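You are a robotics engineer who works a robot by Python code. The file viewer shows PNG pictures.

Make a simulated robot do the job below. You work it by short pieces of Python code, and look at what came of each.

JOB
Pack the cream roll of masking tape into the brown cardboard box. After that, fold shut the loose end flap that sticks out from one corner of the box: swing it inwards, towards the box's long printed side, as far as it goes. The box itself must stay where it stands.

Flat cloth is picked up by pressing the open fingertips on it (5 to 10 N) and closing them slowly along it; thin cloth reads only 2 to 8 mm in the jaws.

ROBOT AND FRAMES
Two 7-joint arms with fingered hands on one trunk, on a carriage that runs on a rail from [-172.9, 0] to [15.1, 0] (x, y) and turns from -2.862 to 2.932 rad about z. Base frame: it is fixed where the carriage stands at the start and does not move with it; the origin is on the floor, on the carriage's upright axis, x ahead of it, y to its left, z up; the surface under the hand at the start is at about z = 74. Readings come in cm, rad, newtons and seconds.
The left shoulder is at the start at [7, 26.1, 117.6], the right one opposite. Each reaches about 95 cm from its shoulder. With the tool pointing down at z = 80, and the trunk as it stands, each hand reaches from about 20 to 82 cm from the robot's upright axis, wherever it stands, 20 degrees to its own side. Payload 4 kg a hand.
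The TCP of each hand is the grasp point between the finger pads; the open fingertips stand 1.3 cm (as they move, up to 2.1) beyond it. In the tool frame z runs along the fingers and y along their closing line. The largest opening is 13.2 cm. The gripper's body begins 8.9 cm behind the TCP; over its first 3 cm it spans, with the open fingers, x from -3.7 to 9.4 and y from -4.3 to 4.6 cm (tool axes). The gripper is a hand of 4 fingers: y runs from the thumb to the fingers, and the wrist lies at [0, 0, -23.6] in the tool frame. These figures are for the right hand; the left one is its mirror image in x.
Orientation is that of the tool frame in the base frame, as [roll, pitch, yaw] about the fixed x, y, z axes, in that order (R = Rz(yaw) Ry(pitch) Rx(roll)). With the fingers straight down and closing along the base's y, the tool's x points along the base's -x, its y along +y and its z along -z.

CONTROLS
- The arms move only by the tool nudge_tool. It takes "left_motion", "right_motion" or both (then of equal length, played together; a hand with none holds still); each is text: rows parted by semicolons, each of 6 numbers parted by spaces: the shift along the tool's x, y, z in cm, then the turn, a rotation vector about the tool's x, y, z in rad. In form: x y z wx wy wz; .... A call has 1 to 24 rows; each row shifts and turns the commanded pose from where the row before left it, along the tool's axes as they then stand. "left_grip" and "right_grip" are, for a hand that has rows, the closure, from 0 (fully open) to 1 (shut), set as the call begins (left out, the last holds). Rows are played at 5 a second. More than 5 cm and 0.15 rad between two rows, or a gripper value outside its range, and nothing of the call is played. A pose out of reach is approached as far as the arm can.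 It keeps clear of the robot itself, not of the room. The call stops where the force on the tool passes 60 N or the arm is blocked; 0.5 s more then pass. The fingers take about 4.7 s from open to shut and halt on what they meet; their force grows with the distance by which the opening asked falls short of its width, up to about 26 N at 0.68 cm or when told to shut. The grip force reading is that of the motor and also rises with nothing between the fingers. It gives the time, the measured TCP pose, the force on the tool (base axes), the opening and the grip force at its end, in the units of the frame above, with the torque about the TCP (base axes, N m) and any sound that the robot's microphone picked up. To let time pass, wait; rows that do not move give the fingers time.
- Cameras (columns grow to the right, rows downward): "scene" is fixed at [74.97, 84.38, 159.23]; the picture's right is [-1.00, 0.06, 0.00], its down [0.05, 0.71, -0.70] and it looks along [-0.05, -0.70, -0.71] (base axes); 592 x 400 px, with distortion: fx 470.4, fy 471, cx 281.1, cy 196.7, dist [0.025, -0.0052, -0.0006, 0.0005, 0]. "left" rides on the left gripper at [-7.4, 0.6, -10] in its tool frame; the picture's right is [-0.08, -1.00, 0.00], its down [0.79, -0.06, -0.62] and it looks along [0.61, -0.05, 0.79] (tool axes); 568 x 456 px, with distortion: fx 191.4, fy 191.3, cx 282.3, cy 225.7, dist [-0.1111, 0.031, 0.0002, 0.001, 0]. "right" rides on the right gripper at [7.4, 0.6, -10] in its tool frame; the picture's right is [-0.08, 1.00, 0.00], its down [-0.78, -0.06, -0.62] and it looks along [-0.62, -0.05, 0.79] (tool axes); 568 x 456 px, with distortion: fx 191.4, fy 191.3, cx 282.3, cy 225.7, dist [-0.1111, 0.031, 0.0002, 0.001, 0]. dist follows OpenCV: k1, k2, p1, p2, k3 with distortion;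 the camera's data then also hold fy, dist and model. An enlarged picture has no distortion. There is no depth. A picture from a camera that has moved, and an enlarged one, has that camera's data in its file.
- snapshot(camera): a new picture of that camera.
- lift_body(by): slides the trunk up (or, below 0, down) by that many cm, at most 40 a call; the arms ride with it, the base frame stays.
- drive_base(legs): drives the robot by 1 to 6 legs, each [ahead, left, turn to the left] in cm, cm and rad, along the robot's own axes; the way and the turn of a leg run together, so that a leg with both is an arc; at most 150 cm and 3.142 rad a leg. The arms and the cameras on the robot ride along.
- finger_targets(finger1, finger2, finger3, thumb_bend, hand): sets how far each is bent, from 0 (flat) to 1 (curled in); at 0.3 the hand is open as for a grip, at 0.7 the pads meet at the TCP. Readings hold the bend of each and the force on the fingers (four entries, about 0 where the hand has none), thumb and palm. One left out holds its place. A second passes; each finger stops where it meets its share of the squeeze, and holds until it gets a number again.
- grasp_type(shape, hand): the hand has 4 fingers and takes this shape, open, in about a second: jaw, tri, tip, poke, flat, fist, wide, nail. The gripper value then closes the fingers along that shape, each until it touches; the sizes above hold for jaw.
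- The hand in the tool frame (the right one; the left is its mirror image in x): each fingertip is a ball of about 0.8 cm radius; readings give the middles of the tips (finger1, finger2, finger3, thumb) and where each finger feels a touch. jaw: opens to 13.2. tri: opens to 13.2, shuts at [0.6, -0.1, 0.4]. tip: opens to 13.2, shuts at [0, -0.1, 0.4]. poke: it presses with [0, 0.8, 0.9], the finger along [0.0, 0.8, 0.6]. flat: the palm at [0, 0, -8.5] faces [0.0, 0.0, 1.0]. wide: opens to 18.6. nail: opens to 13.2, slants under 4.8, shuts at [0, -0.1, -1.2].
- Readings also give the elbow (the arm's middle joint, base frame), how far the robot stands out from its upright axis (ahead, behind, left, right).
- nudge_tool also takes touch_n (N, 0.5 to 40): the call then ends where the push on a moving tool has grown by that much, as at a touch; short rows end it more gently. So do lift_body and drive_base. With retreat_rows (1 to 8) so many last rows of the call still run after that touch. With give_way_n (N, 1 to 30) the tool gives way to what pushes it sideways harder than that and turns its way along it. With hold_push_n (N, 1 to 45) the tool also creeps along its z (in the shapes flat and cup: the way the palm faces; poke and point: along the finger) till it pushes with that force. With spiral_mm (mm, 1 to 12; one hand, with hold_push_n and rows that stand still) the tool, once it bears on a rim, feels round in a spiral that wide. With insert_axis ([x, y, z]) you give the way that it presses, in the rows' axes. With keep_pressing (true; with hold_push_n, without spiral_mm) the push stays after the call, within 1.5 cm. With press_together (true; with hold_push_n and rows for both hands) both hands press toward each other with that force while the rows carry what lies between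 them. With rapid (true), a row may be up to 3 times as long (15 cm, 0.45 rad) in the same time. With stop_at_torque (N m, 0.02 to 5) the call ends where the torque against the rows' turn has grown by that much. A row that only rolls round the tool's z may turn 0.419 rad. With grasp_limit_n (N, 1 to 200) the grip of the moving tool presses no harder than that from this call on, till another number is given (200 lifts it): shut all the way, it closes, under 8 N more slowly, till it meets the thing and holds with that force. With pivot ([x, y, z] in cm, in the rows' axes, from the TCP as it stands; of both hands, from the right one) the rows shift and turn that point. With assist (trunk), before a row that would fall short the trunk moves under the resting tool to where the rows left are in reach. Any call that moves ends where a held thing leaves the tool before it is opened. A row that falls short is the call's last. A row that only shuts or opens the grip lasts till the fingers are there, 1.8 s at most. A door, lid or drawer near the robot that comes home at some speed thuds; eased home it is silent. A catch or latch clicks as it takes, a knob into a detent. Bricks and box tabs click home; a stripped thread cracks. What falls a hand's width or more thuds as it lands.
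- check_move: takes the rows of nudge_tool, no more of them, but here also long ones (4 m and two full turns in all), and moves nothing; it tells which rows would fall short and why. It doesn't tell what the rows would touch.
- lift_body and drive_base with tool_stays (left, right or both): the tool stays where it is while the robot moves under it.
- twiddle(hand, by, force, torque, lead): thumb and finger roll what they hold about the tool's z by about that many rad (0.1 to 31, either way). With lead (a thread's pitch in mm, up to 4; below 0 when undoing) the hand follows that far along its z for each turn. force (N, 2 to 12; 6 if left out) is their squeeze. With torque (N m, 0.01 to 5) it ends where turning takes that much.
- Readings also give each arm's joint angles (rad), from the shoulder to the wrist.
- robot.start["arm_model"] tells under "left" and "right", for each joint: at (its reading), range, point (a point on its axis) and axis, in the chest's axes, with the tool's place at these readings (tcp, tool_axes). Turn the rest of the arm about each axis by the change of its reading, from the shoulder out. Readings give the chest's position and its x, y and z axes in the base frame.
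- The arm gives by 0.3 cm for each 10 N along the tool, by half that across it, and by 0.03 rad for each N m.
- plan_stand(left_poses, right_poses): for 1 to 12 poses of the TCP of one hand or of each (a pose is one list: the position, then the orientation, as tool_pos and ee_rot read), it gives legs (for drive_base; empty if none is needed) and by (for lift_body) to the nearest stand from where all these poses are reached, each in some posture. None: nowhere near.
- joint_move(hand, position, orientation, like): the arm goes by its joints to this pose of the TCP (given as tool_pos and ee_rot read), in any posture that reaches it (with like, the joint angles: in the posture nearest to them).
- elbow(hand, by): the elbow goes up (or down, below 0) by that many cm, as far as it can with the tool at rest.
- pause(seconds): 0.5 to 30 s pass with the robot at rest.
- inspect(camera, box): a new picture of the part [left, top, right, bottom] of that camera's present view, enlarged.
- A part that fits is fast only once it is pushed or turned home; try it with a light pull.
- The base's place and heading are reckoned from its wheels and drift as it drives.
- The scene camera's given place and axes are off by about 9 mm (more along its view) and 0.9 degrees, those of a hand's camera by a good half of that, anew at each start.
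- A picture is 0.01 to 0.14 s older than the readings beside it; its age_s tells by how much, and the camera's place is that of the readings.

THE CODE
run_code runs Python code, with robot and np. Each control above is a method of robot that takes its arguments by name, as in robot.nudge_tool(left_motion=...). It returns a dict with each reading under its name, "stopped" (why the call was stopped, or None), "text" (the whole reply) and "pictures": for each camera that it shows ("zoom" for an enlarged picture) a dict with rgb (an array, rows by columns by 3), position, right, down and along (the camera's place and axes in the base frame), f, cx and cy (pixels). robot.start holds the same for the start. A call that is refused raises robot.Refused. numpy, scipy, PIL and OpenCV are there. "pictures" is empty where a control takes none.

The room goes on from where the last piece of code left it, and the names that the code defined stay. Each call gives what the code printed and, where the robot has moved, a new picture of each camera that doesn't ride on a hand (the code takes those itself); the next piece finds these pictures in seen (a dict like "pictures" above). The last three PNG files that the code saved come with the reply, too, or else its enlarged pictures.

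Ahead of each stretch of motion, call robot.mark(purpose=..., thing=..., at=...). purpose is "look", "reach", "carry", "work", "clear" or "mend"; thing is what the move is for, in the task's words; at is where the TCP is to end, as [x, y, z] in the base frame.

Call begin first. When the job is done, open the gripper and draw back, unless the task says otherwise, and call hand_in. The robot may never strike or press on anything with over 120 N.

Request:
begin()

```text
The code runs in /workdir/runs/start0.
time: 0.0
left_tool_pos: [59.53, 26.83, 116.48]
left_ee_rot: [-3.141, 0.0, -3.14]
left_ft_force: [0.2, -0.7, -0.1]
left_torque: [0.01, -0.01, -0.01]
left_grip_width: 13.16
left_finger_force: 0.2
left_shape: jaw
left_bend: [0.3, 0.3, 0.3, 0.3]
left_finger forces: [0.1, 0.1, 0.0, 0.0, 0.0, 0.0]
left_fingertips: [[-2.31, 7.41, 0.61], [-0.01, 7.35, 0.43], [2.28, 7.34, 0.49], [0.05, -7.58, 0.45]]
left_joint angles: [1.817, 0.668, -1.323, 1.244, -1.508, 2.011, -0.955]
left_elbow: [37.4, 46.95, 125.81]
right_tool_pos: [53.15, -17.21, 122.93]
right_ee_rot: [-3.142, -0.001, 3.141]
right_ft_force: [0.0, 0.4, -1.1]
right_torque: [-0.02, 0.01, 0.01]
right_grip_width: 13.2
right_finger_force: 0.0
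right_shape: jaw
right_bend: [0.3, 0.3, 0.3, 0.3]
right_finger forces: [0.0, 0.0, 0.0, 0.0, 0.1, 0.0]
right_fingertips: [[2.29, 7.45, 0.46], [-0.02, 7.34, 0.49], [-2.3, 7.41, 0.5], [0.02, -7.5, 0.37]]
right_joint angles: [2.053, 0.548, -1.517, 1.347, -1.216, 1.95, 2.452]
right_elbow: [36.32, -42.92, 133.34]
trunk travel left (down, up): [-65.4, 28.6]
robot x, y, heading: [0.04, -0.29, -0.001]
stands out: [69.5, 193.9, 54.5, 50.2]
chest position: [-0.01, -0.1, 117.55]
chest axes: [[1.0, 0.0, 0.0], [0.0, 1.0, 0.0], [0.0, 0.0, 1.0]]
at 0 s; pictures: scene
```

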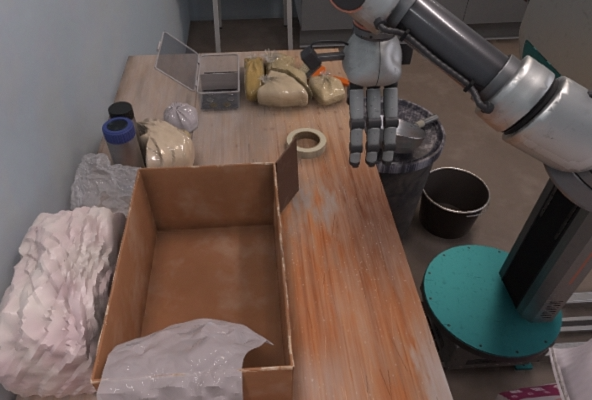

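```python
from PIL import Image
import cv2, json
print(robot.start.keys())
def save(p,name,scale=1):
    im=Image.fromarray(np.asarray(p['rgb']).astype(np.uint8))
    if scale!=1: im=im.resize((int(im.width*scale),int(im.height*scale)),Image.LANCZOS)
    im.save(name)
P0={}
for c in ['scene','left','right']:
    r=robot.snapshot(camera=c)
    P0[c]=r['pictures'][c]
    print({k:v for k,v in P0[c].items() if k!='rgb'})
    save(P0[c],c+'0.png',2)
print(robot.start['arm_model'])
```

```text
dict_keys(['stopped', 'text', 'time', 'left_tool_pos', 'left_ee_rot', 'left_ft_force', 'left_torque', 'left_grip_width', 'left_finger_force', 'left_shape', 'left_bend', 'left_finger forces', 'left_fingertips', 'left_joint angles', 'left_elbow', 'right_tool_pos', 'right_ee_rot', 'right_ft_force', 'right_torque', 'right_grip_width', 'right_finger_force', 'right_shape', 'right_bend', 'right_finger forces', 'right_fingertips', 'right_joint angles', 'right_elbow', 'trunk travel left (down, up)', 'robot x, y, heading', 'stands out', 'chest position', 'chest axes', 'pictures', 'arm_model'])
{'position': array([ 74.97,  84.38, 159.23]), 'right': array([-0.9979,  0.0645,  0.    ]), 'down': array([ 0.0459,  0.7101, -0.7026]), 'along': array([-0.0453, -0.7011, -0.7116]), 'f': 470.4, 'cx': 281.1, 'cy': 196.7, 'fy': 471.0, 'dist': array([ 0.025 , -0.0052, -0.0006,  0.0005,  0.    ]), 'model': 'radial', 'age_s': 0.085}
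{'position': array([ 66.85,  27.42, 126.52]), 'right': array([ 7.820e-02, -9.969e-01, -8.000e-04]), 'down': array([-0.7842, -0.062 ,  0.6173]), 'along': array([-0.6155, -0.0476, -0.7867]), 'f': 191.4, 'cx': 282.3, 'cy': 225.7, 'fy': 191.3, 'dist': array([-0.1111,  0.031 ,  0.0002,  0.001 ,  0.    ]), 'model': 'radial', 'age_s': 0.063}
{'position': array([ 45.75, -16.64, 132.91]), 'right': array([8.030e-02, 9.968e-01, 6.000e-04]), 'down': array([ 0.784 , -0.0635,  0.6175]), 'along': array([ 0.6156, -0.0491, -0.7866]), 'f': 191.4, 'cx': 282.3, 'cy': 225.7, 'fy': 191.3, 'dist': array([-0.1111,  0.031 ,  0.0002,  0.001 ,  0.    ]), 'model': 'radial', 'age_s': 0.072}
{'left': {'at': [1.81636, 0.66846, -1.32261, 1.24442, -1.50744, 2.00992, -0.95522], 'range': [[-1.15192, 2.96706], [-0.40143, 2.56563], [-2.56563, 2.56563], [0.03491, 2.51327], [-2.86234, 2.86234], [-2.00713, 2.00713], [-3.00197, 3.00197]], 'point': [[7.0, 18.79, 0.0], [7.0, 26.1, 0.0], [15.51, 33.03, 2.13], [37.0, 46.81, 8.31], [46.55, 43.89, 12.99], [59.43, 26.88, 22.54], [59.44, 26.88, 17.04]], 'axis': [[0.0, -1.0, 0.0], [-0.2431, 0.0, 0.97], [-0.7612, -0.6198, -0.1908], [0.3834, -0.1928, -0.9032], [-0.7394, 0.5219, -0.4252], [0.5766, 0.8171, 0.0003], [-0.0002, -0.0002, 1.0]], 'slides': [False, False, False, False, False, False, False], 'tcp': [59.44, 26.88, -1.09], 'tool_axes': [[-1.0, -0.0011, -0.0002], [-0.0011, 1.0, 0.0002], [0.0002, 0.0002, -1.0]]}, 'right': {'at': [2.05286, 0.54838, -1.51599, 1.34792, -1.21737, 1.94971, 2.45166], 'range': [[-1.15192, 2.96706], [-0.40143, 2.56563], [-2.56563, 2.56563], [0.03491, 2.51327], [-2.86234, 2.86234], [-2.00713, 2.00713], [-3.00197, 3.00197]], 'point': [[7.0, -18.8, 0.0], [7.0, -26.11, 0.0], [15.45, -31.93, 4.42], [36.54, -42.86, 15.65], [44.81, -37.47, 20.57], [53.13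, -17.26, 28.88], [53.13, -17.26, 23.38]], 'axis': [[0.0, -1.0, 0.0], [0.4635, 0.0, -0.8861], [0.7562, -0.5213, 0.3956], [-0.4881, -0.0467, 0.8715], [0.5922, 0.7158, 0.3701], [-0.7704, 0.6375, -0.0002], [0.0003, 0.0, -1.0]], 'slides': [False, False, False, False, False, False, False], 'tcp': [53.13, -17.26, 5.25], 'tool_axes': [[-1.0, 0.0014, -0.0003], [0.0014, 1.0, 0.0], [0.0003, 0.0, -1.0]]}}
at 0 s; pictures: scene0.png, left0.png, right0.png
```

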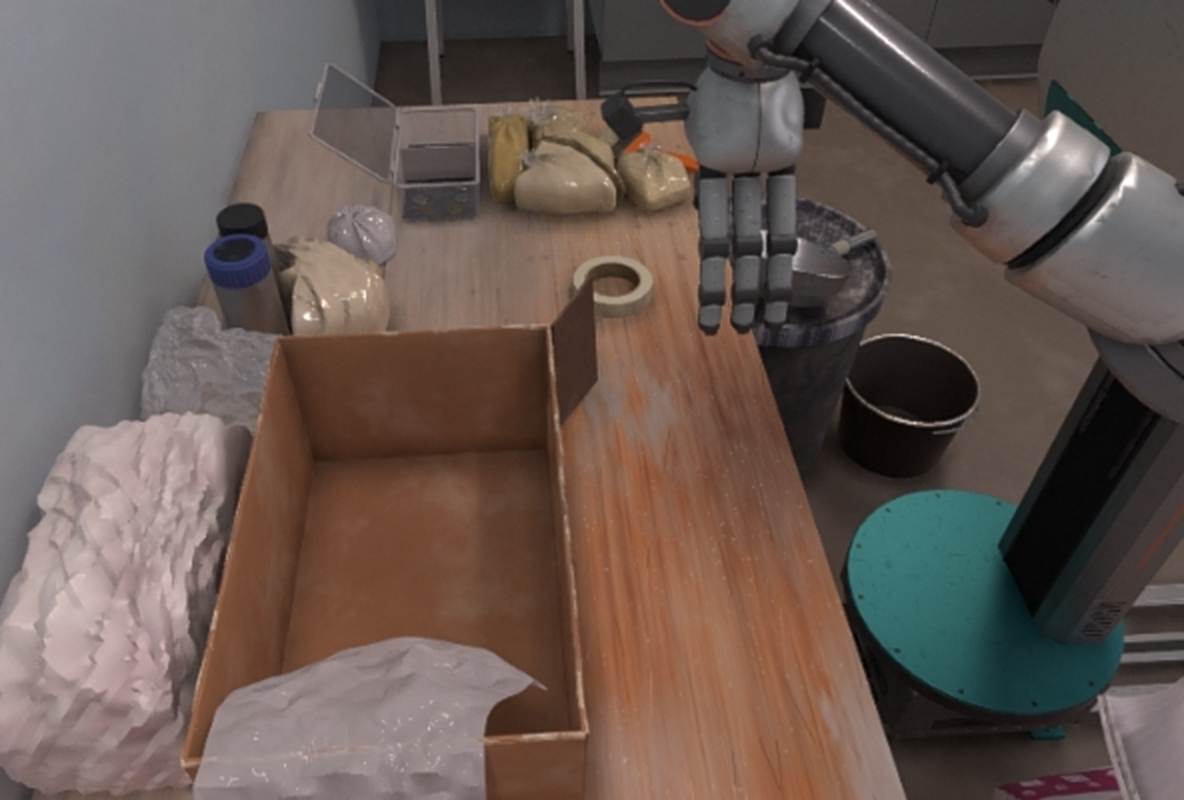

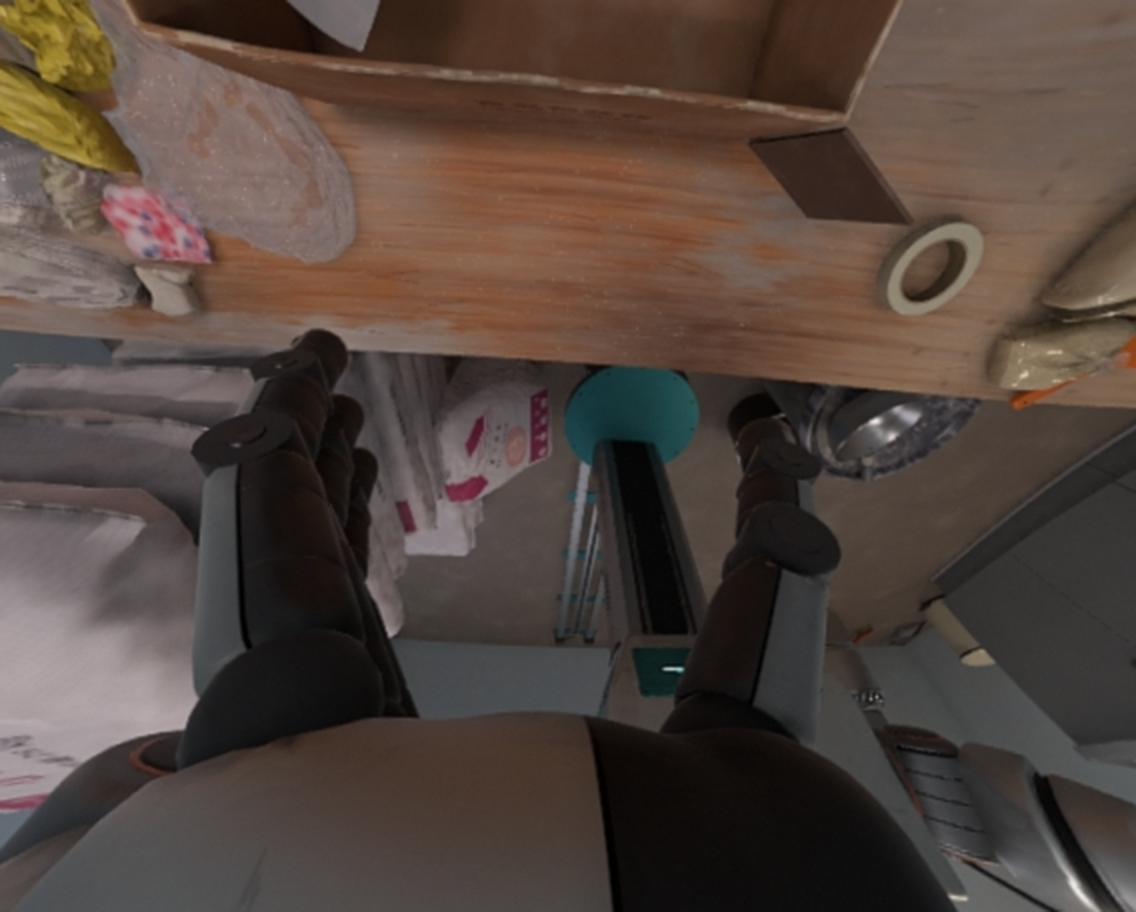

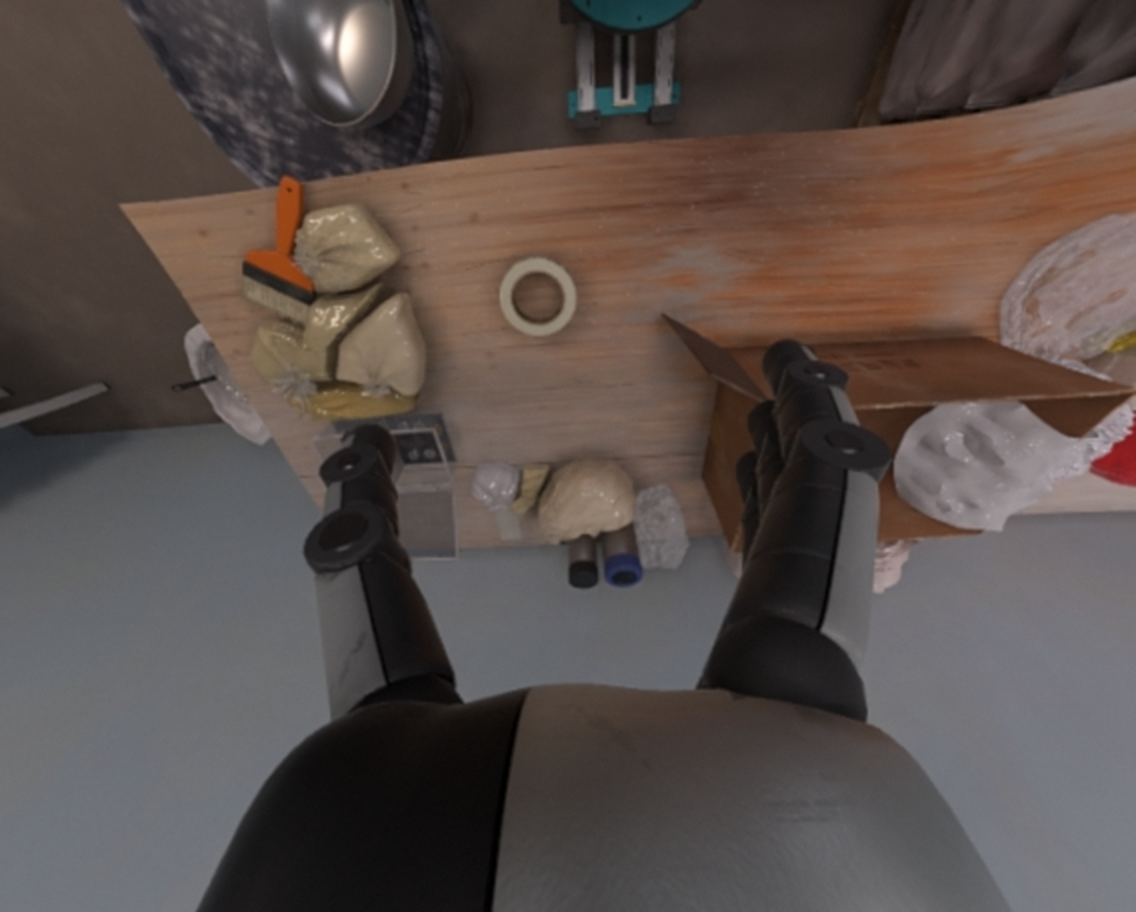

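```python
Z={}
def zoom(cam,box,name):
    r=robot.inspect(camera=cam,box=box)
    p=r['pictures']['zoom']; Z[name]=p
    print(name,p['rgb'].shape,{k:v for k,v in p.items() if k!='rgb'})
    save(p,name+'.png')
    return p
zoom('scene',[240,110,360,230],'zs1')
zoom('left',[360,40,510,170],'zl1')
zoom('right',[235,110,415,250],'zr1')
```

```text
zs1 (399, 592, 3) {'position': array([ 74.97,  84.38, 159.23]), 'right': array([-0.9979,  0.0645,  0.    ]), 'down': array([ 0.0459,  0.7101, -0.7026]), 'along': array([-0.0453, -0.7011, -0.7116]), 'f': 1566.5, 'cx': 233.1, 'cy': 288.0, 'age_s': 0.085}
zl1 (453, 568, 3) {'position': array([ 66.85,  27.42, 126.52]), 'right': array([ 7.820e-02, -9.969e-01, -8.000e-04]), 'down': array([-0.7842, -0.062 ,  0.6173]), 'along': array([-0.6155, -0.0476, -0.7867]), 'f': 582.9, 'cx': -221.0, 'cy': 627.4, 'age_s': 0.063}
zr1 (453, 568, 3) {'position': array([ 45.75, -16.64, 132.91]), 'right': array([8.030e-02, 9.968e-01, 6.000e-04]), 'down': array([ 0.784 , -0.0635,  0.6175]), 'along': array([ 0.6156, -0.0491, -0.7866]), 'f': 561.6, 'cx': 145.7, 'cy': 373.4, 'age_s': 0.072}
at 0 s; pictures: zs1.png, zl1.png, zr1.png
```

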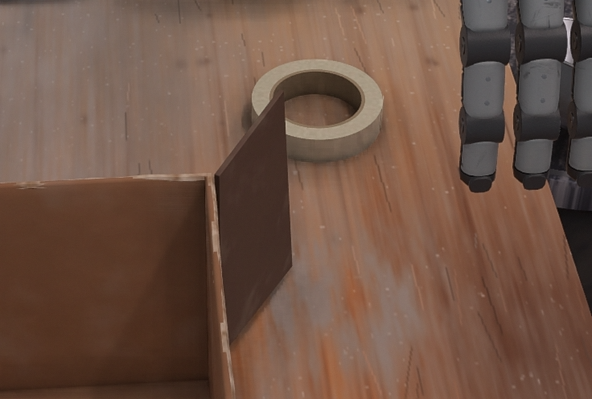

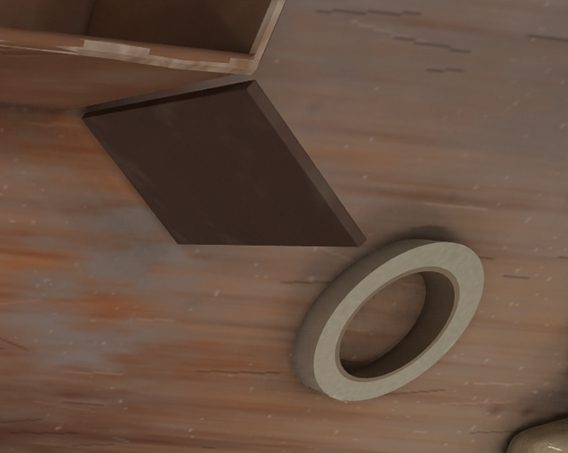

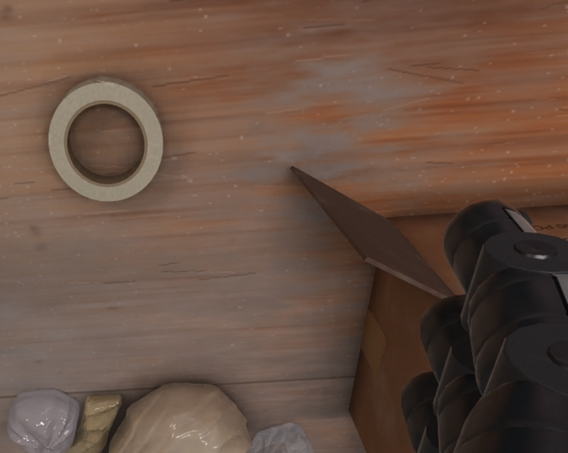

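```python
def ray(p,u,v):
    fy=p.get('fy',p['f'])
    if 'dist' in p and p['dist'] is not None:
        K=np.array([[p['f'],0,p['cx']],[0,fy,p['cy']],[0,0,1]])
        x,y=cv2.undistortPointsIter(np.array([[[u,v]]],float),K,np.array(p['dist']),None,None,(3,100,1e-9))[0,0]
    else:
        x=(u-p['cx'])/p['f']; y=(v-p['cy'])/fy
    d=x*np.array(p['right'])+y*np.array(p['down'])+np.array(p['along'])
    return np.array(p['position'],float), d/np.linalg.norm(d)
def onz(p,u,v,z):
    o,d=ray(p,u,v); return o+d*(z-o[2])/d[2]
def tri(*obs):
    A=np.zeros((3,3));b=np.zeros(3);R=[]
    for p,u,v in obs:
        o,d=ray(p,u,v);M=np.eye(3)-np.outer(d,d);A+=M;b+=M@o;R.append((o,d,M))
    X=np.linalg.solve(A,b)
    return X.round(2),[round(float(np.linalg.norm(M@(X-o))),2) for o,d,M in R]
def proj(p,X):
    X=np.atleast_2d(np.array(X,float))-np.array(p['position'])
    c=np.stack([X@np.array(p['right']),X@np.array(p['down']),X@np.array(p['along'])],1)
    fy=p.get('fy',p['f'])
    K=np.array([[p['f'],0,p['cx']],[0,fy,p['cy']],[0,0,1]])
    dist=np.array(p['dist']) if 'dist' in p else np.zeros(5)
    return cv2.projectPoints(c,np.zeros(3),np.zeros(3),K,dist)[0][:,0]
s,l,r=Z['zs1'],Z['zl1'],Z['zr1']
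print('tape top ctr',tri((s,318,99),(l,398,321),(r,106,142)), tri((l,398,321),(r,106,142)))
print('flap top free',tri((s,281,93),(l,363,243),(r,367,260)), tri((l,363,243),(r,367,260)))
print('flap bottom free',tri((s,291,266),(l,178,243),(r,292,167)),tri((l,178,243),(r,292,167)))
print('flap top hinge',tri((s,218,176),(l,252,82)))
print('flap bottom hinge',tri((s,230,346),(l,84,117)))
S,L,R=P0['scene'],P0['left'],P0['right']
print('box corner near flap top',tri((s,210,177),(l,252,69)))
print('box corner other top',tri((S,292.5,367.5),(L,68,12),(R,567,195)))
for u,v in [(139,169),(274,163),(293,367),(92,382)]:
    print([onz(S,u,v,z).round(1) for z in (92,94,96)])
for u,v in [(158,230),(274,225),(142,337)]:
    print([onz(S,u,v,z).round(1) for z in (74,75)])
for u,v in [(49,142),(163,142),(106,82),(106,201),(67,142),(145,142)]:
    print(onz(r,u,v,76.5).round(2))
```

```text
tape top ctr (array([ 61.26, -21.74,  75.02]), [0.72, 0.41, 0.43]) (array([ 61.43, -21.74,  75.67]), [0.09, 0.09])
flap top free (array([66.58, -0.77, 92.56]), [0.74, 0.42, 0.76]) (array([66.66, -0.96, 93.13]), [0.43, 0.43])
flap bottom free (array([65.25, -2.81, 73.65]), [0.68, 0.45, 0.85]) (array([65.36, -2.94, 74.4 ]), [0.53, 0.53])
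flap top hinge (array([71.24,  7.03, 91.42]), [0.3, 0.3])
flap bottom hinge (array([70.69,  7.92, 75.88]), [0.45, 0.45])
box corner near flap top (array([71.7 ,  7.32, 91.57]), [0.21, 0.21])
box corner other top (array([72.07, 53.86, 93.05]), [0.73, 0.41, 1.05])
[array([100.3,   7.9,  92. ]), array([99.6, 10.2, 94. ]), array([98.8, 12.5, 96. ])]
[array([71.6,  7.8, 92. ]), array([71.7, 10.1, 94. ]), array([71.8, 12.4, 96. ])]
[array([71.2, 53.5, 92. ]), array([71.3, 54.4, 94. ]), array([71.4, 55.3, 96. ])]
[array([100.3,  53.8,  92. ]), array([99.5, 54.7, 94. ]), array([98.8, 55.6, 96. ])]
[array([99.5,  9.6, 74. ]), array([99.2, 10.5, 75. ])]
[array([71.9,  9.8, 74. ]), array([71.9, 10.7, 75. ])]
[array([99.3, 37.2, 74. ]), array([99. , 37.8, 75. ])]
[ 60.85 -27.18  76.5 ]
[ 61.74 -16.22  76.5 ]
[ 56.1  -21.05  76.5 ]
[ 67.09 -22.42  76.5 ]
[ 60.99 -25.45  76.5 ]
[ 61.6  -17.95  76.5 ]
at 0 s; pictures: none, as the robot has not moved
```

```python
zoom('right',[240,120,300,176],'zr2')
zoom('right',[330,140,568,290],'zr3')
zoom('left',[0,130,290,420],'zl2')
```

```text
zr2 (453, 568, 3) {'position': array([ 45.75, -16.64, 132.91]), 'right': array([8.030e-02, 9.968e-01, 6.000e-04]), 'down': array([ 0.784 , -0.0635,  0.6175]), 'along': array([ 0.6156, -0.0491, -0.7866]), 'f': 1447.0, 'cx': 381.5, 'cy': 832.0, 'age_s': 0.072}
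zr3 (453, 568, 3) {'position': array([ 45.75, -16.64, 132.91]), 'right': array([8.030e-02, 9.968e-01, 6.000e-04]), 'down': array([ 0.784 , -0.0635,  0.6175]), 'along': array([ 0.6156, -0.0491, -0.7866]), 'f': 417.1, 'cx': -104.7, 'cy': 252.5, 'age_s': 0.072}
zl2 (453, 568, 3) {'position': array([ 66.85,  27.42, 126.52]), 'right': array([ 7.820e-02, -9.969e-01, -8.000e-04]), 'down': array([-0.7842, -0.062 ,  0.6173]), 'along': array([-0.6155, -0.0476, -0.7867]), 'f': 271.2, 'cx': 495.8, 'cy': 146.9, 'age_s': 0.063}
at 0 s; pictures: zr2.png, zr3.png, zl2.png
```

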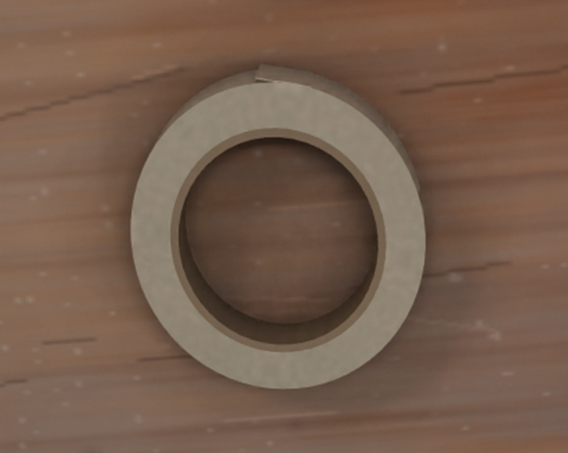

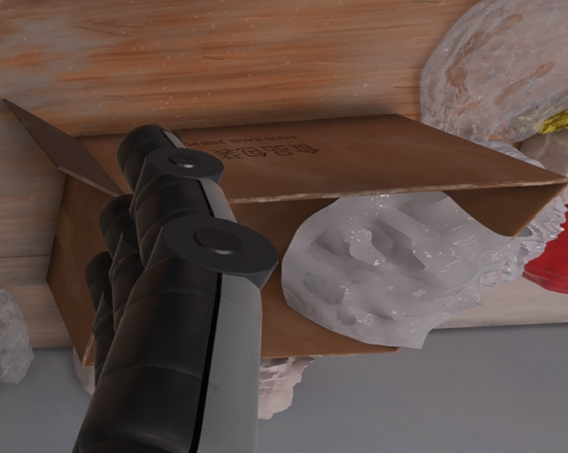

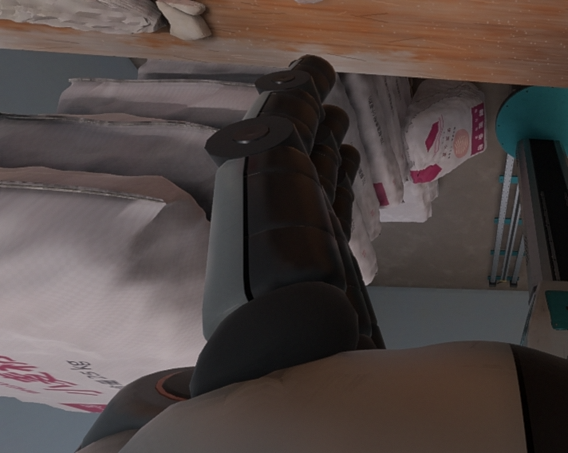

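```python
zoom('scene',[70,130,330,400],'zs2')
zoom('scene',[265,115,345,170],'zs3')
zoom('scene',[470,300,592,400],'zs4')
```

```text
zs2 (399, 592, 3) {'position': array([ 74.97,  84.38, 159.23]), 'right': array([-0.9979,  0.0645,  0.    ]), 'down': array([ 0.0459,  0.7101, -0.7026]), 'along': array([-0.0453, -0.7011, -0.7116]), 'f': 698.3, 'cx': 415.6, 'cy': 98.7, 'age_s': 0.085}
zs3 (399, 592, 3) {'position': array([ 74.97,  84.38, 159.23]), 'right': array([-0.9979,  0.0645,  0.    ]), 'down': array([ 0.0459,  0.7101, -0.7026]), 'along': array([-0.0453, -0.7011, -0.7116]), 'f': 3422.8, 'cx': 122.1, 'cy': 592.9, 'age_s': 0.085}
zs4 (399, 592, 3) {'position': array([ 74.97,  84.38, 159.23]), 'right': array([-0.9979,  0.0645,  0.    ]), 'down': array([ 0.0459,  0.7101, -0.7026]), 'along': array([-0.0453, -0.7011, -0.7116]), 'f': 1889.0, 'cx': -647.0, 'cy': -410.5, 'age_s': 0.085}
at 0 s; pictures: zs2.png, zs3.png, zs4.png
```

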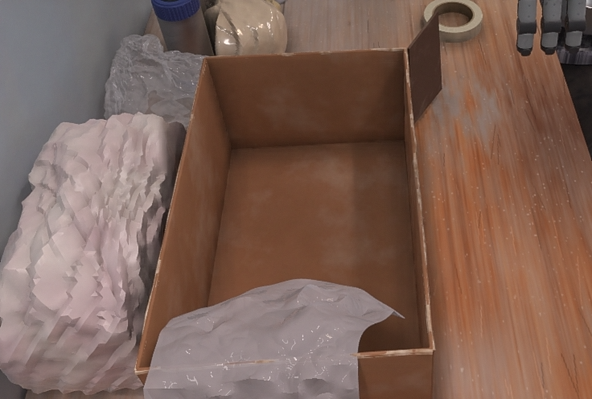

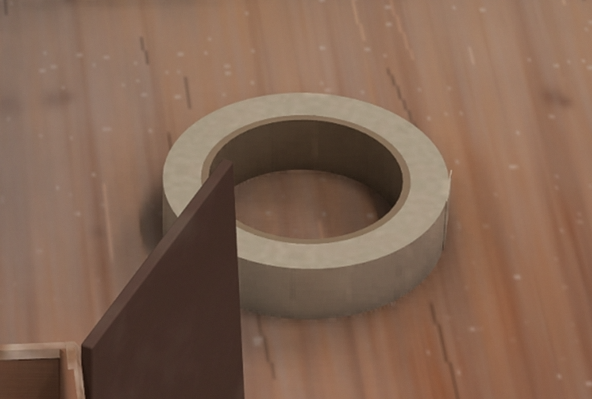

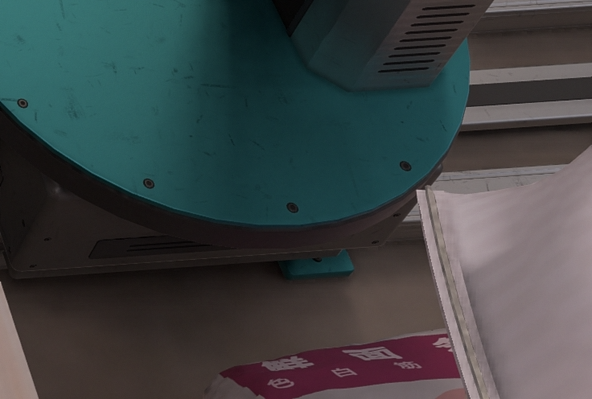

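```python
print('sack corner',tri((Z['zl2'],165,201),(Z['zs4'],420,190)))
for uv in [(165,201),(0,180),(0,400),(100,412),(205,215)]:
    o,d=ray(Z['zl2'],*uv); print(uv,d.round(3),[onz(Z['zl2'],*uv,z).round(0) for z in (100,110,115)])
def circ(pts):
    pts=np.array(pts)[:,:2];A=np.c_[2*pts,np.ones(len(pts))];b=(pts**2).sum(1)
    c=np.linalg.lstsq(A,b,rcond=None)[0];r=np.sqrt(c[2]+c[0]**2+c[1]**2)
    return c[:2].round(2),round(r,2),np.std(np.linalg.norm(pts-c[:2],axis=1)).round(3)
for z in (75.5,76.4):
    print(z,circ([onz(Z['zr2'],u,v,z) for u,v in [(131,228),(426,243),(275,81),(283,389),(170,125),(385,347)]]))
    print(z,circ([onz(Z['zs3'],u,v,z) for u,v in [(163,178),(449,180),(305,93),(305,268)]]))
    print(z,circ([onz(Z['zl1'],u,v,z) for u,v in [(484,275),(450,242),(313,368),(347,401)]]))
X=onz(Z['zs3'],305,268,76); print(X,[proj(Z['zs3'],X-[0,0,h]) for h in (2,2.4,2.8)])
print('table edge',[onz(R,u/2,v/2,74).round(1) for u,v in [(121,206),(600,147),(1100,90)]],[onz(L,u/2,v/2,74).round(1) for u,v in [(100,338),(600,366),(1100,406)]])
print('sheet',tri((Z['zs2'],403,318),(L,181,24.5)))
zoom('left',[0,220,200,456],'zl3')
for pose in ([82,20,76,np.pi,0,np.pi+0.6],[84,22,76,np.pi,0,np.pi+0.6]):
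    print(robot.plan_stand(right_poses=[pose,pose[:2]+[100]+pose[3:]])['text'])
print(robot.plan_stand(left_poses=[[61.4,-21.7,76,np.pi,0,np.pi-0.6],[82,22,76,np.pi,0,np.pi]])['text'])
```

```text
sack corner (array([ 42.24,  60.21, 107.73]), [0.01, 0.01])
(165, 201) [-0.546  0.727 -0.417] [array([ 32.,  74., 100.]), array([ 45.,  56., 110.]), array([ 52.,  48., 115.])]
(0, 180) [-0.409  0.847 -0.34 ] [array([ 35.,  93., 100.]), array([ 47.,  69., 110.]), array([ 53.,  56., 115.])]
(0, 400) [-0.653  0.752 -0.092] [array([-122.,  245.,  100.]), array([-51., 163., 110.]), array([-15., 122., 115.])]
(100, 412) [-0.74   0.666 -0.09 ] [array([-151.,  224.,  100.]), array([-69., 150., 110.]), array([-28., 113., 115.])]
(205, 215) [-0.603  0.676 -0.424] [array([ 29.,  70., 100.]), array([ 43.,  54., 110.]), array([ 50.,  46., 115.])]
75.5 (array([ 61.9 , -21.84]), np.float64(5.65), np.float64(0.016))
75.5 (array([ 61.01, -20.37]), np.float64(5.52), np.float64(0.063))
75.5 (array([ 60.87, -21.94]), np.float64(5.67), np.float64(0.013))
76.4 (array([ 61.64, -21.76]), np.float64(5.56), np.float64(0.016))
76.4 (array([ 61.16, -19.24]), np.float64(5.46), np.float64(0.063))
76.4 (array([ 60.98, -21.07]), np.float64(5.57), np.float64(0.013))
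[ 61.67961995 -14.35624186  76.        ] [array([[302.95148092, 308.53077181]]), array([[302.55780218, 316.50632891]]), array([[302.16583365, 324.44723893]])]
table edge [array([ 43.6, -78.4,  74. ]), array([ 43.8, -12. ,  74. ]), array([44. , 45.3, 74. ])] [array([42.3, 97.6, 74. ]), array([42.3, 20.2, 74. ]), array([ 43. , -67.1,  74. ])]
sheet (array([74.08, 45.15, 83.  ]), [0.16, 0.16])
zl3 (453, 568, 3) {'position': array([ 66.85,  27.42, 126.52]), 'right': array([ 7.820e-02, -9.969e-01, -8.000e-04]), 'down': array([-0.7842, -0.062 ,  0.6173]), 'along': array([-0.6155, -0.0476, -0.7867]), 'f': 331.2, 'cx': 623.5, 'cy': 10.8, 'age_s': 0.063}
legs: [[7.52, 0.0, 0.0], [0.0, 0.0, 1.047]]
by: 0.0
legs: [[14.8, 0.0, 0.0], [0.0, 0.0, 1.047]]
by: 0.0
legs: [[14.8, 0.0, 0.0], [0.0, 0.0, -0.262]]
by: -10.0
at 0 s; pictures: scene, zl3.png
```

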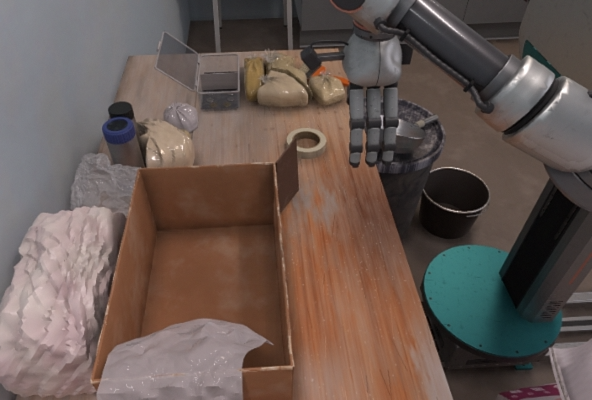

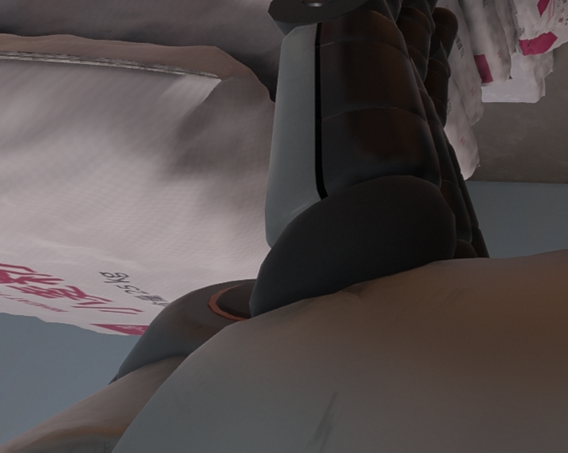

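```python
robot.mark(purpose="reach",thing="cream roll of masking tape",at=[61.4,-21.5,116.5])
r=robot.drive_base(legs=[[0,0,-0.76]])
print(r['text']); last=r
P1={c:robot.snapshot(camera=c)['pictures'][c] for c in ['left']}
save(P1['left'],'left1.png',2)
```

```text
time: 2.6
left_tool_pos: [61.65, -21.52, 116.53]
left_ee_rot: [3.141, 0.0, 2.38]
left_ft_force: [-0.3, -0.6, 0.3]
left_torque: [0.0, 0.03, 0.0]
left_grip_width: 13.16
left_finger_force: 0.1
left_shape: jaw
left_bend: [0.3, 0.3, 0.3, 0.3]
left_finger forces: [0.0, 0.0, 0.0, 0.0, 0.0, 0.0]
left_fingertips: [[-2.31, 7.41, 0.61], [-0.01, 7.35, 0.43], [2.28, 7.34, 0.49], [0.05, -7.58, 0.45]]
left_joint angles: [1.817, 0.668, -1.323, 1.244, -1.508, 2.011, -0.955]
left_elbow: [59.01, 8.17, 125.75]
right_tool_pos: [26.48, -49.16, 122.93]
right_ee_rot: [-3.141, 0.0, 2.378]
right_ft_force: [1.3, 0.0, -1.0]
right_torque: [-0.04, 0.0, 0.0]
right_grip_width: 13.2
right_finger_force: 0.0
right_shape: jaw
right_bend: [0.3, 0.3, 0.3, 0.3]
right_finger forces: [0.1, 0.1, 0.0, 0.0, 0.0, 0.0]
right_fingertips: [[2.29, 7.45, 0.46], [-0.02, 7.34, 0.49], [-2.3, 7.41, 0.5], [0.02, -7.5, 0.37]]
right_joint angles: [2.053, 0.548, -1.517, 1.347, -1.216, 1.95, 2.452]
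right_elbow: [-3.15, -56.43, 133.06]
trunk travel left (down, up): [-65.4, 28.6]
robot x, y, heading: [-0.06, 0.08, -0.762]
stands out: [69.5, 148.7, 54.6, 142.7]
chest position: [0.04, -0.05, 117.55]
chest axes: [[0.7231, -0.6907, 0.0], [0.6907, 0.7231, -0.0006], [0.0004, 0.0004, 1.0]]
at 3 s; pictures: scene, left1.png
```

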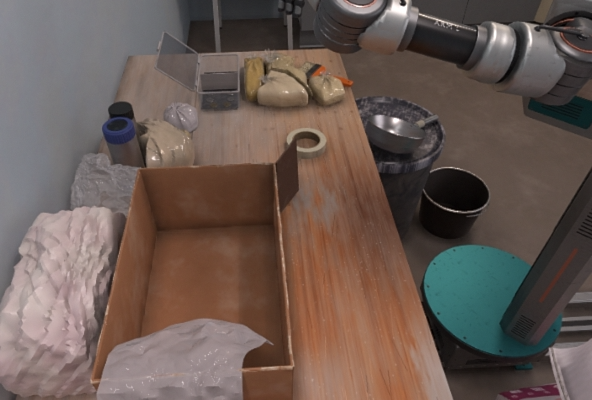

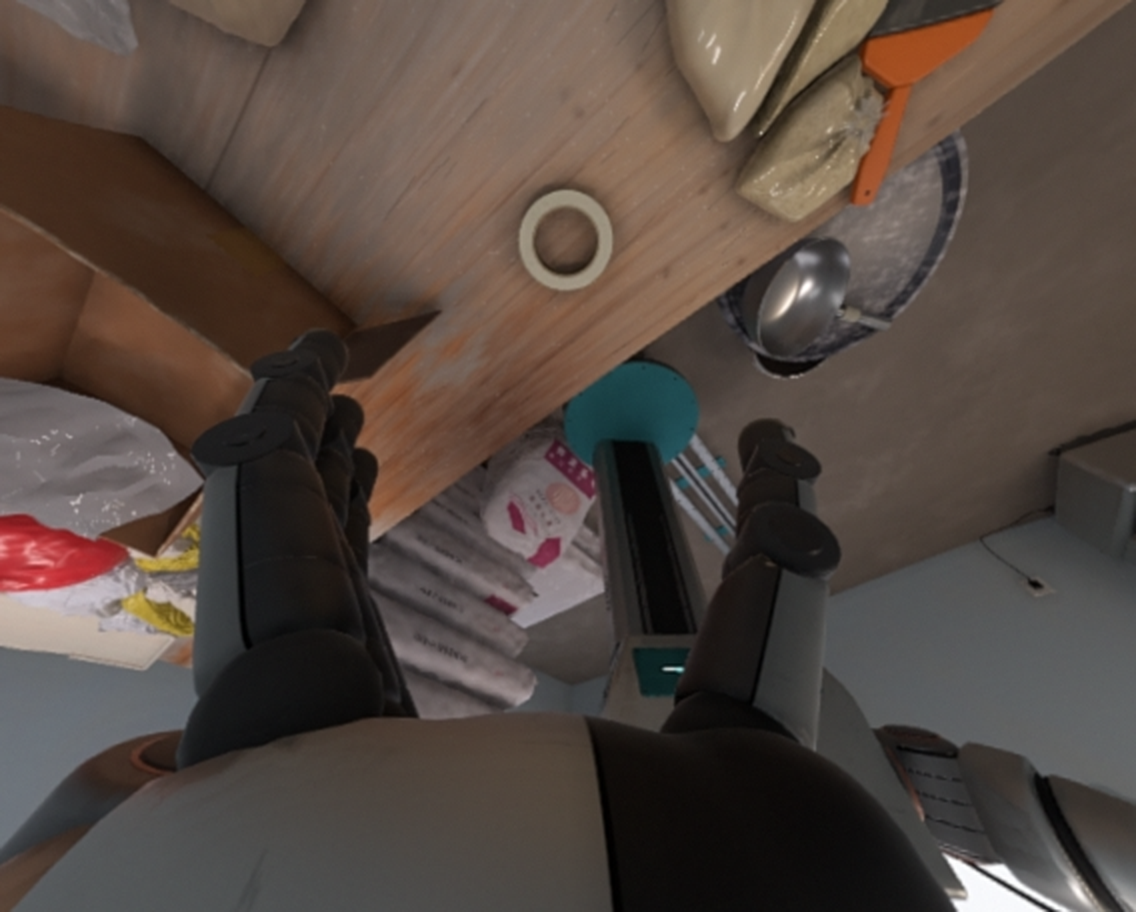

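```python
from scipy.spatial.transform import Rotation as Rot, Slerp
def pose(r=None):
    r=r or last
    return np.array(r['left_tool_pos'],float), Rot.from_euler('xyz',r['left_ee_rot'])
def Rdown(psi): return Rot.from_euler('xyz',[np.pi,0,np.pi+psi])
def rows_from(p0,R0,poses):
    out=[];p,Rr=np.array(p0,float),R0
    for q,Q in poses:
        d=Rr.inv().apply(np.array(q,float)-p); w=(Rr.inv()*Q).as_rotvec()
        out.append(' '.join('%.4f'%x for x in np.r_[d,w])); p,Rr=np.array(q,float),Q
    return '; '.join(out)
p0,R0=pose()
path=[([61.4,-21.5,76.3],Rdown(-0.76)),([61.4,-21.5,100],Rdown(-0.76)),([84,22,100],Rdown(-0.76)),([84,22,76.5],Rdown(-0.76)),([84,22,98],Rdown(-0.76)),
([63.5,-4,98],Rdown(-1.6)),([63.5,-4,90],Rdown(-1.6)),([56,5,90],Rdown(-1.6)),([62.5,13,90],Rdown(-1.6)),([55,13,105],Rdown(-1.6))]
print(robot.check_move(left_motion=rows_from(p0,R0,path))['text'])
zoom('left',[248,88,318,152],'zl4')
zoom('left',[60,110,240,260],'zl5')
```

```text
every row is in reach
left fingertips at the last pose, as now bent (base frame): [[62.2, 10.4, 104.5], [62.3, 12.7, 104.5], [62.4, 15.0, 104.5], [47.3, 13.1, 104.6]]
zl4 (453, 568, 3) {'position': array([ 67.22, -26.28, 126.5 ]), 'right': array([-6.316e-01, -7.752e-01, -6.000e-04]), 'down': array([-0.6098,  0.4963,  0.6178]), 'along': array([-0.4787,  0.3906, -0.7864]), 'f': 1217.4, 'cx': 280.1, 'cy': 929.9, 'age_s': 0.078}
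zl5 (453, 568, 3) {'position': array([ 67.22, -26.28, 126.5 ]), 'right': array([-6.316e-01, -7.752e-01, -6.000e-04]), 'down': array([-0.6098,  0.4963,  0.6178]), 'along': array([-0.4787,  0.3906, -0.7864]), 'f': 520.0, 'cx': 678.8, 'cy': 349.3, 'age_s': 0.078}
at 3 s; pictures: scene, zl4.png, zl5.png
```

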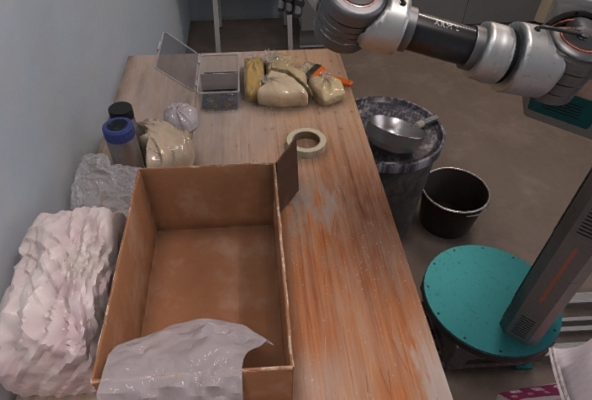

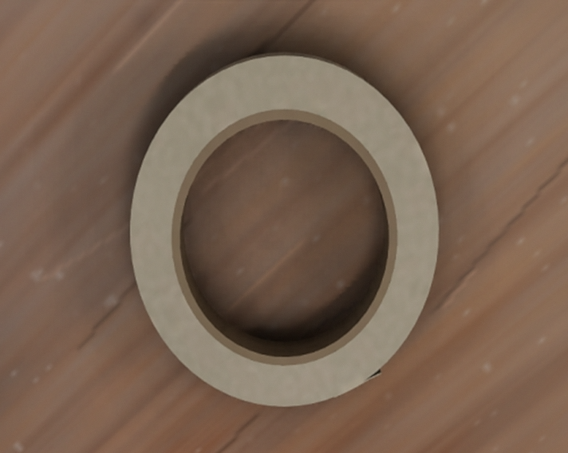

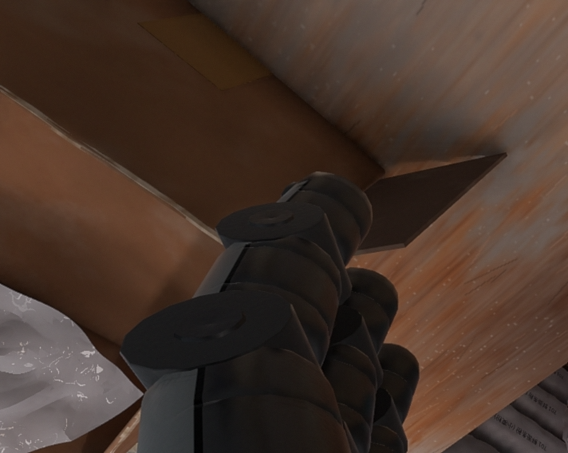

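```python
c4=[(130,230),(439,232),(283,55),(285,407)]
print(circ([onz(Z['zl4'],u,v,76.4) for u,v in c4]))
def ease(n):
    t=np.arange(1,n+1)/n
    return 0.5*t+0.5*(3*t**2-2*t**3)
CMD=[p0,R0]
def play(poses,**kw):
    global last,CMD
    r=robot.nudge_tool(left_motion=rows_from(CMD[0],CMD[1],poses),**kw); last=r
    CMD=[np.array(poses[-1][0],float),poses[-1][1]] if not r['stopped'] else list(pose(r))
    print('stopped:',r['stopped'])
    print('\n'.join(x for x in r['text'].split('\n') if not x.startswith(('right_','chest axes','stands','trunk'))))
    return r
def line(q,Q,n,e=True):
    sl=Slerp([0,1],Rot.concatenate([CMD[1],Q])); q=np.array(q,float)
    ts=ease(n) if e else np.arange(1,n+1)/n
    return [(CMD[0]+(q-CMD[0])*t,sl(min(t,1))) for t in ts]
ctr=circ([onz(Z['zl4'],u,v,76.4) for u,v in c4])[0]
tgt=[(ctr[0]+61.4)/2,(ctr[1]-21.5)/2,83]
robot.mark(purpose="reach",thing="cream roll of masking tape",at=[tgt[0],tgt[1],76.2])
play(line(tgt,R0,11))
P2=robot.snapshot(camera='left')['pictures']['left']; save(P2,'left2.png',2)
zoom('left',[190,80,380,250],'zl6')
```

```text
(array([ 61.13, -21.49]), np.float64(5.59), np.float64(0.004))
stopped: None
time: 5.2
left_tool_pos: [61.17, -21.65, 82.99]
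left_ee_rot: [3.141, 0.0, 2.38]
left_ft_force: [0.0, 0.2, -0.5]
left_torque: [-0.02, 0.03, 0.02]
left_grip_width: 13.17
left_finger_force: 0.0
left_shape: jaw
left_bend: [0.3, 0.3, 0.3, 0.3]
left_finger forces: [0.1, 0.0, 0.1, 0.0, 0.0, 0.0]
left_fingertips: [[-2.31, 7.41, 0.61], [-0.01, 7.35, 0.43], [2.28, 7.34, 0.49], [0.05, -7.58, 0.45]]
left_joint angles: [1.428, 0.756, -1.651, 1.419, -1.648, 1.381, -0.895]
left_elbow: [60.03, 11.04, 113.28]
left joints allow a turn about the tool's z of: [2.094, -3.84]
robot x, y, heading: [-0.07, 0.09, -0.762]
chest position: [-0.07, 0.09, 117.49]
zl6 (453, 568, 3) {'position': array([ 66.87, -26.33,  93.08]), 'right': array([-0.6318, -0.7751,  0.0014]), 'down': array([-0.6092,  0.4977,  0.6175]), 'along': array([-0.4793,  0.3893, -0.7866]), 'f': 472.5, 'cx': 277.2, 'cy': 391.1, 'age_s': 0.065}
at 5 s; pictures: scene, left2.png, zl6.png
```

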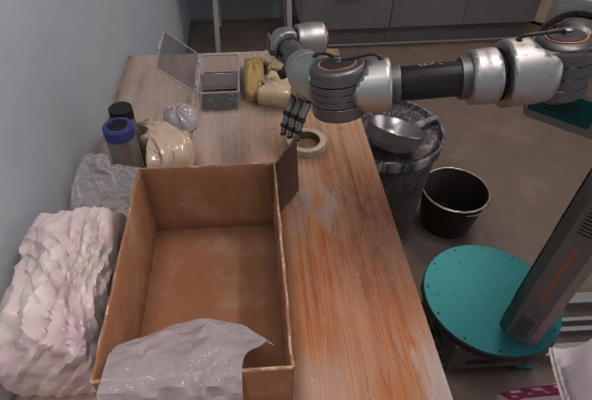

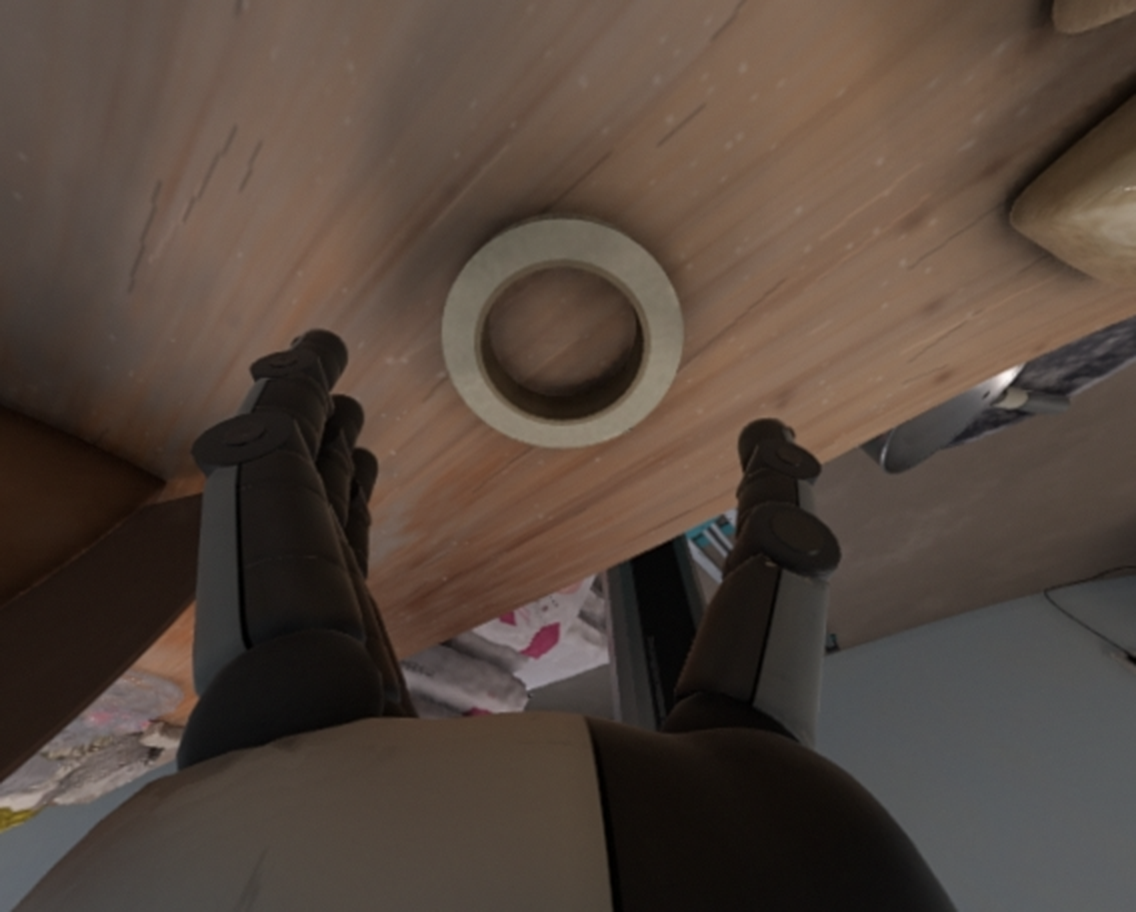

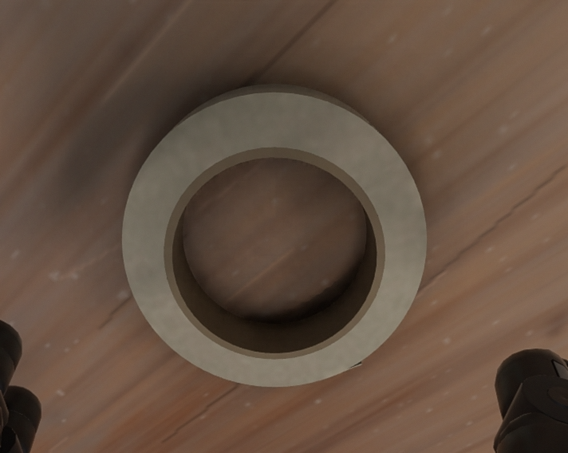

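```python
c6=[(122,238),(427,238),(274,92),(275,387)]
for z in (75.8,76.1,76.4,76.7,77):
    print(z,circ([onz(Z['zl4'],u,v,z) for u,v in c4]),circ([onz(Z['zl6'],u,v,z) for u,v in c6]))
p,Rr=pose()
tips=p+Rr.apply(np.array(last['left_fingertips']))
print(proj(P2,tips)*2)
im=cv2.resize(np.asarray(P2['rgb']).astype(np.uint8),None,fx=3,fy=3,interpolation=cv2.INTER_CUBIC)
im=np.clip(im*1.8,0,255).astype(np.uint8)
rs=np.random.RandomState(0).randn(600,3); rs/=np.linalg.norm(rs,axis=1)[:,None]
for t in tips:
    h=cv2.convexHull(((proj(P2,t+0.8*rs)+0.5)*3).astype(np.int32)); cv2.polylines(im,[h],True,(0,255,0),1)
Image.fromarray(im[400:850,300:1350]).save('tips.png')
```

```text
75.8 (array([ 61.06, -21.43]), np.float64(5.66), np.float64(0.004)) (array([ 61.07, -21.51]), np.float64(5.78), np.float64(0.005))
76.1 (array([ 61.1 , -21.46]), np.float64(5.63), np.float64(0.004)) (array([ 61.17, -21.59]), np.float64(5.68), np.float64(0.004))
76.4 (array([ 61.13, -21.49]), np.float64(5.59), np.float64(0.004)) (array([ 61.27, -21.68]), np.float64(5.58), np.float64(0.004))
76.7 (array([ 61.17, -21.51]), np.float64(5.56), np.float64(0.004)) (array([ 61.37, -21.76]), np.float64(5.48), np.float64(0.004))
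77 (array([ 61.21, -21.54]), np.float64(5.53), np.float64(0.004)) (array([ 61.48, -21.84]), np.float64(5.38), np.float64(0.004))
[[328.72588679 351.82667595]
 [346.74216202 417.65772328]
 [363.88122781 467.87628809]
 [774.922658   445.43637794]]
at 5 s; pictures: tips.png
```

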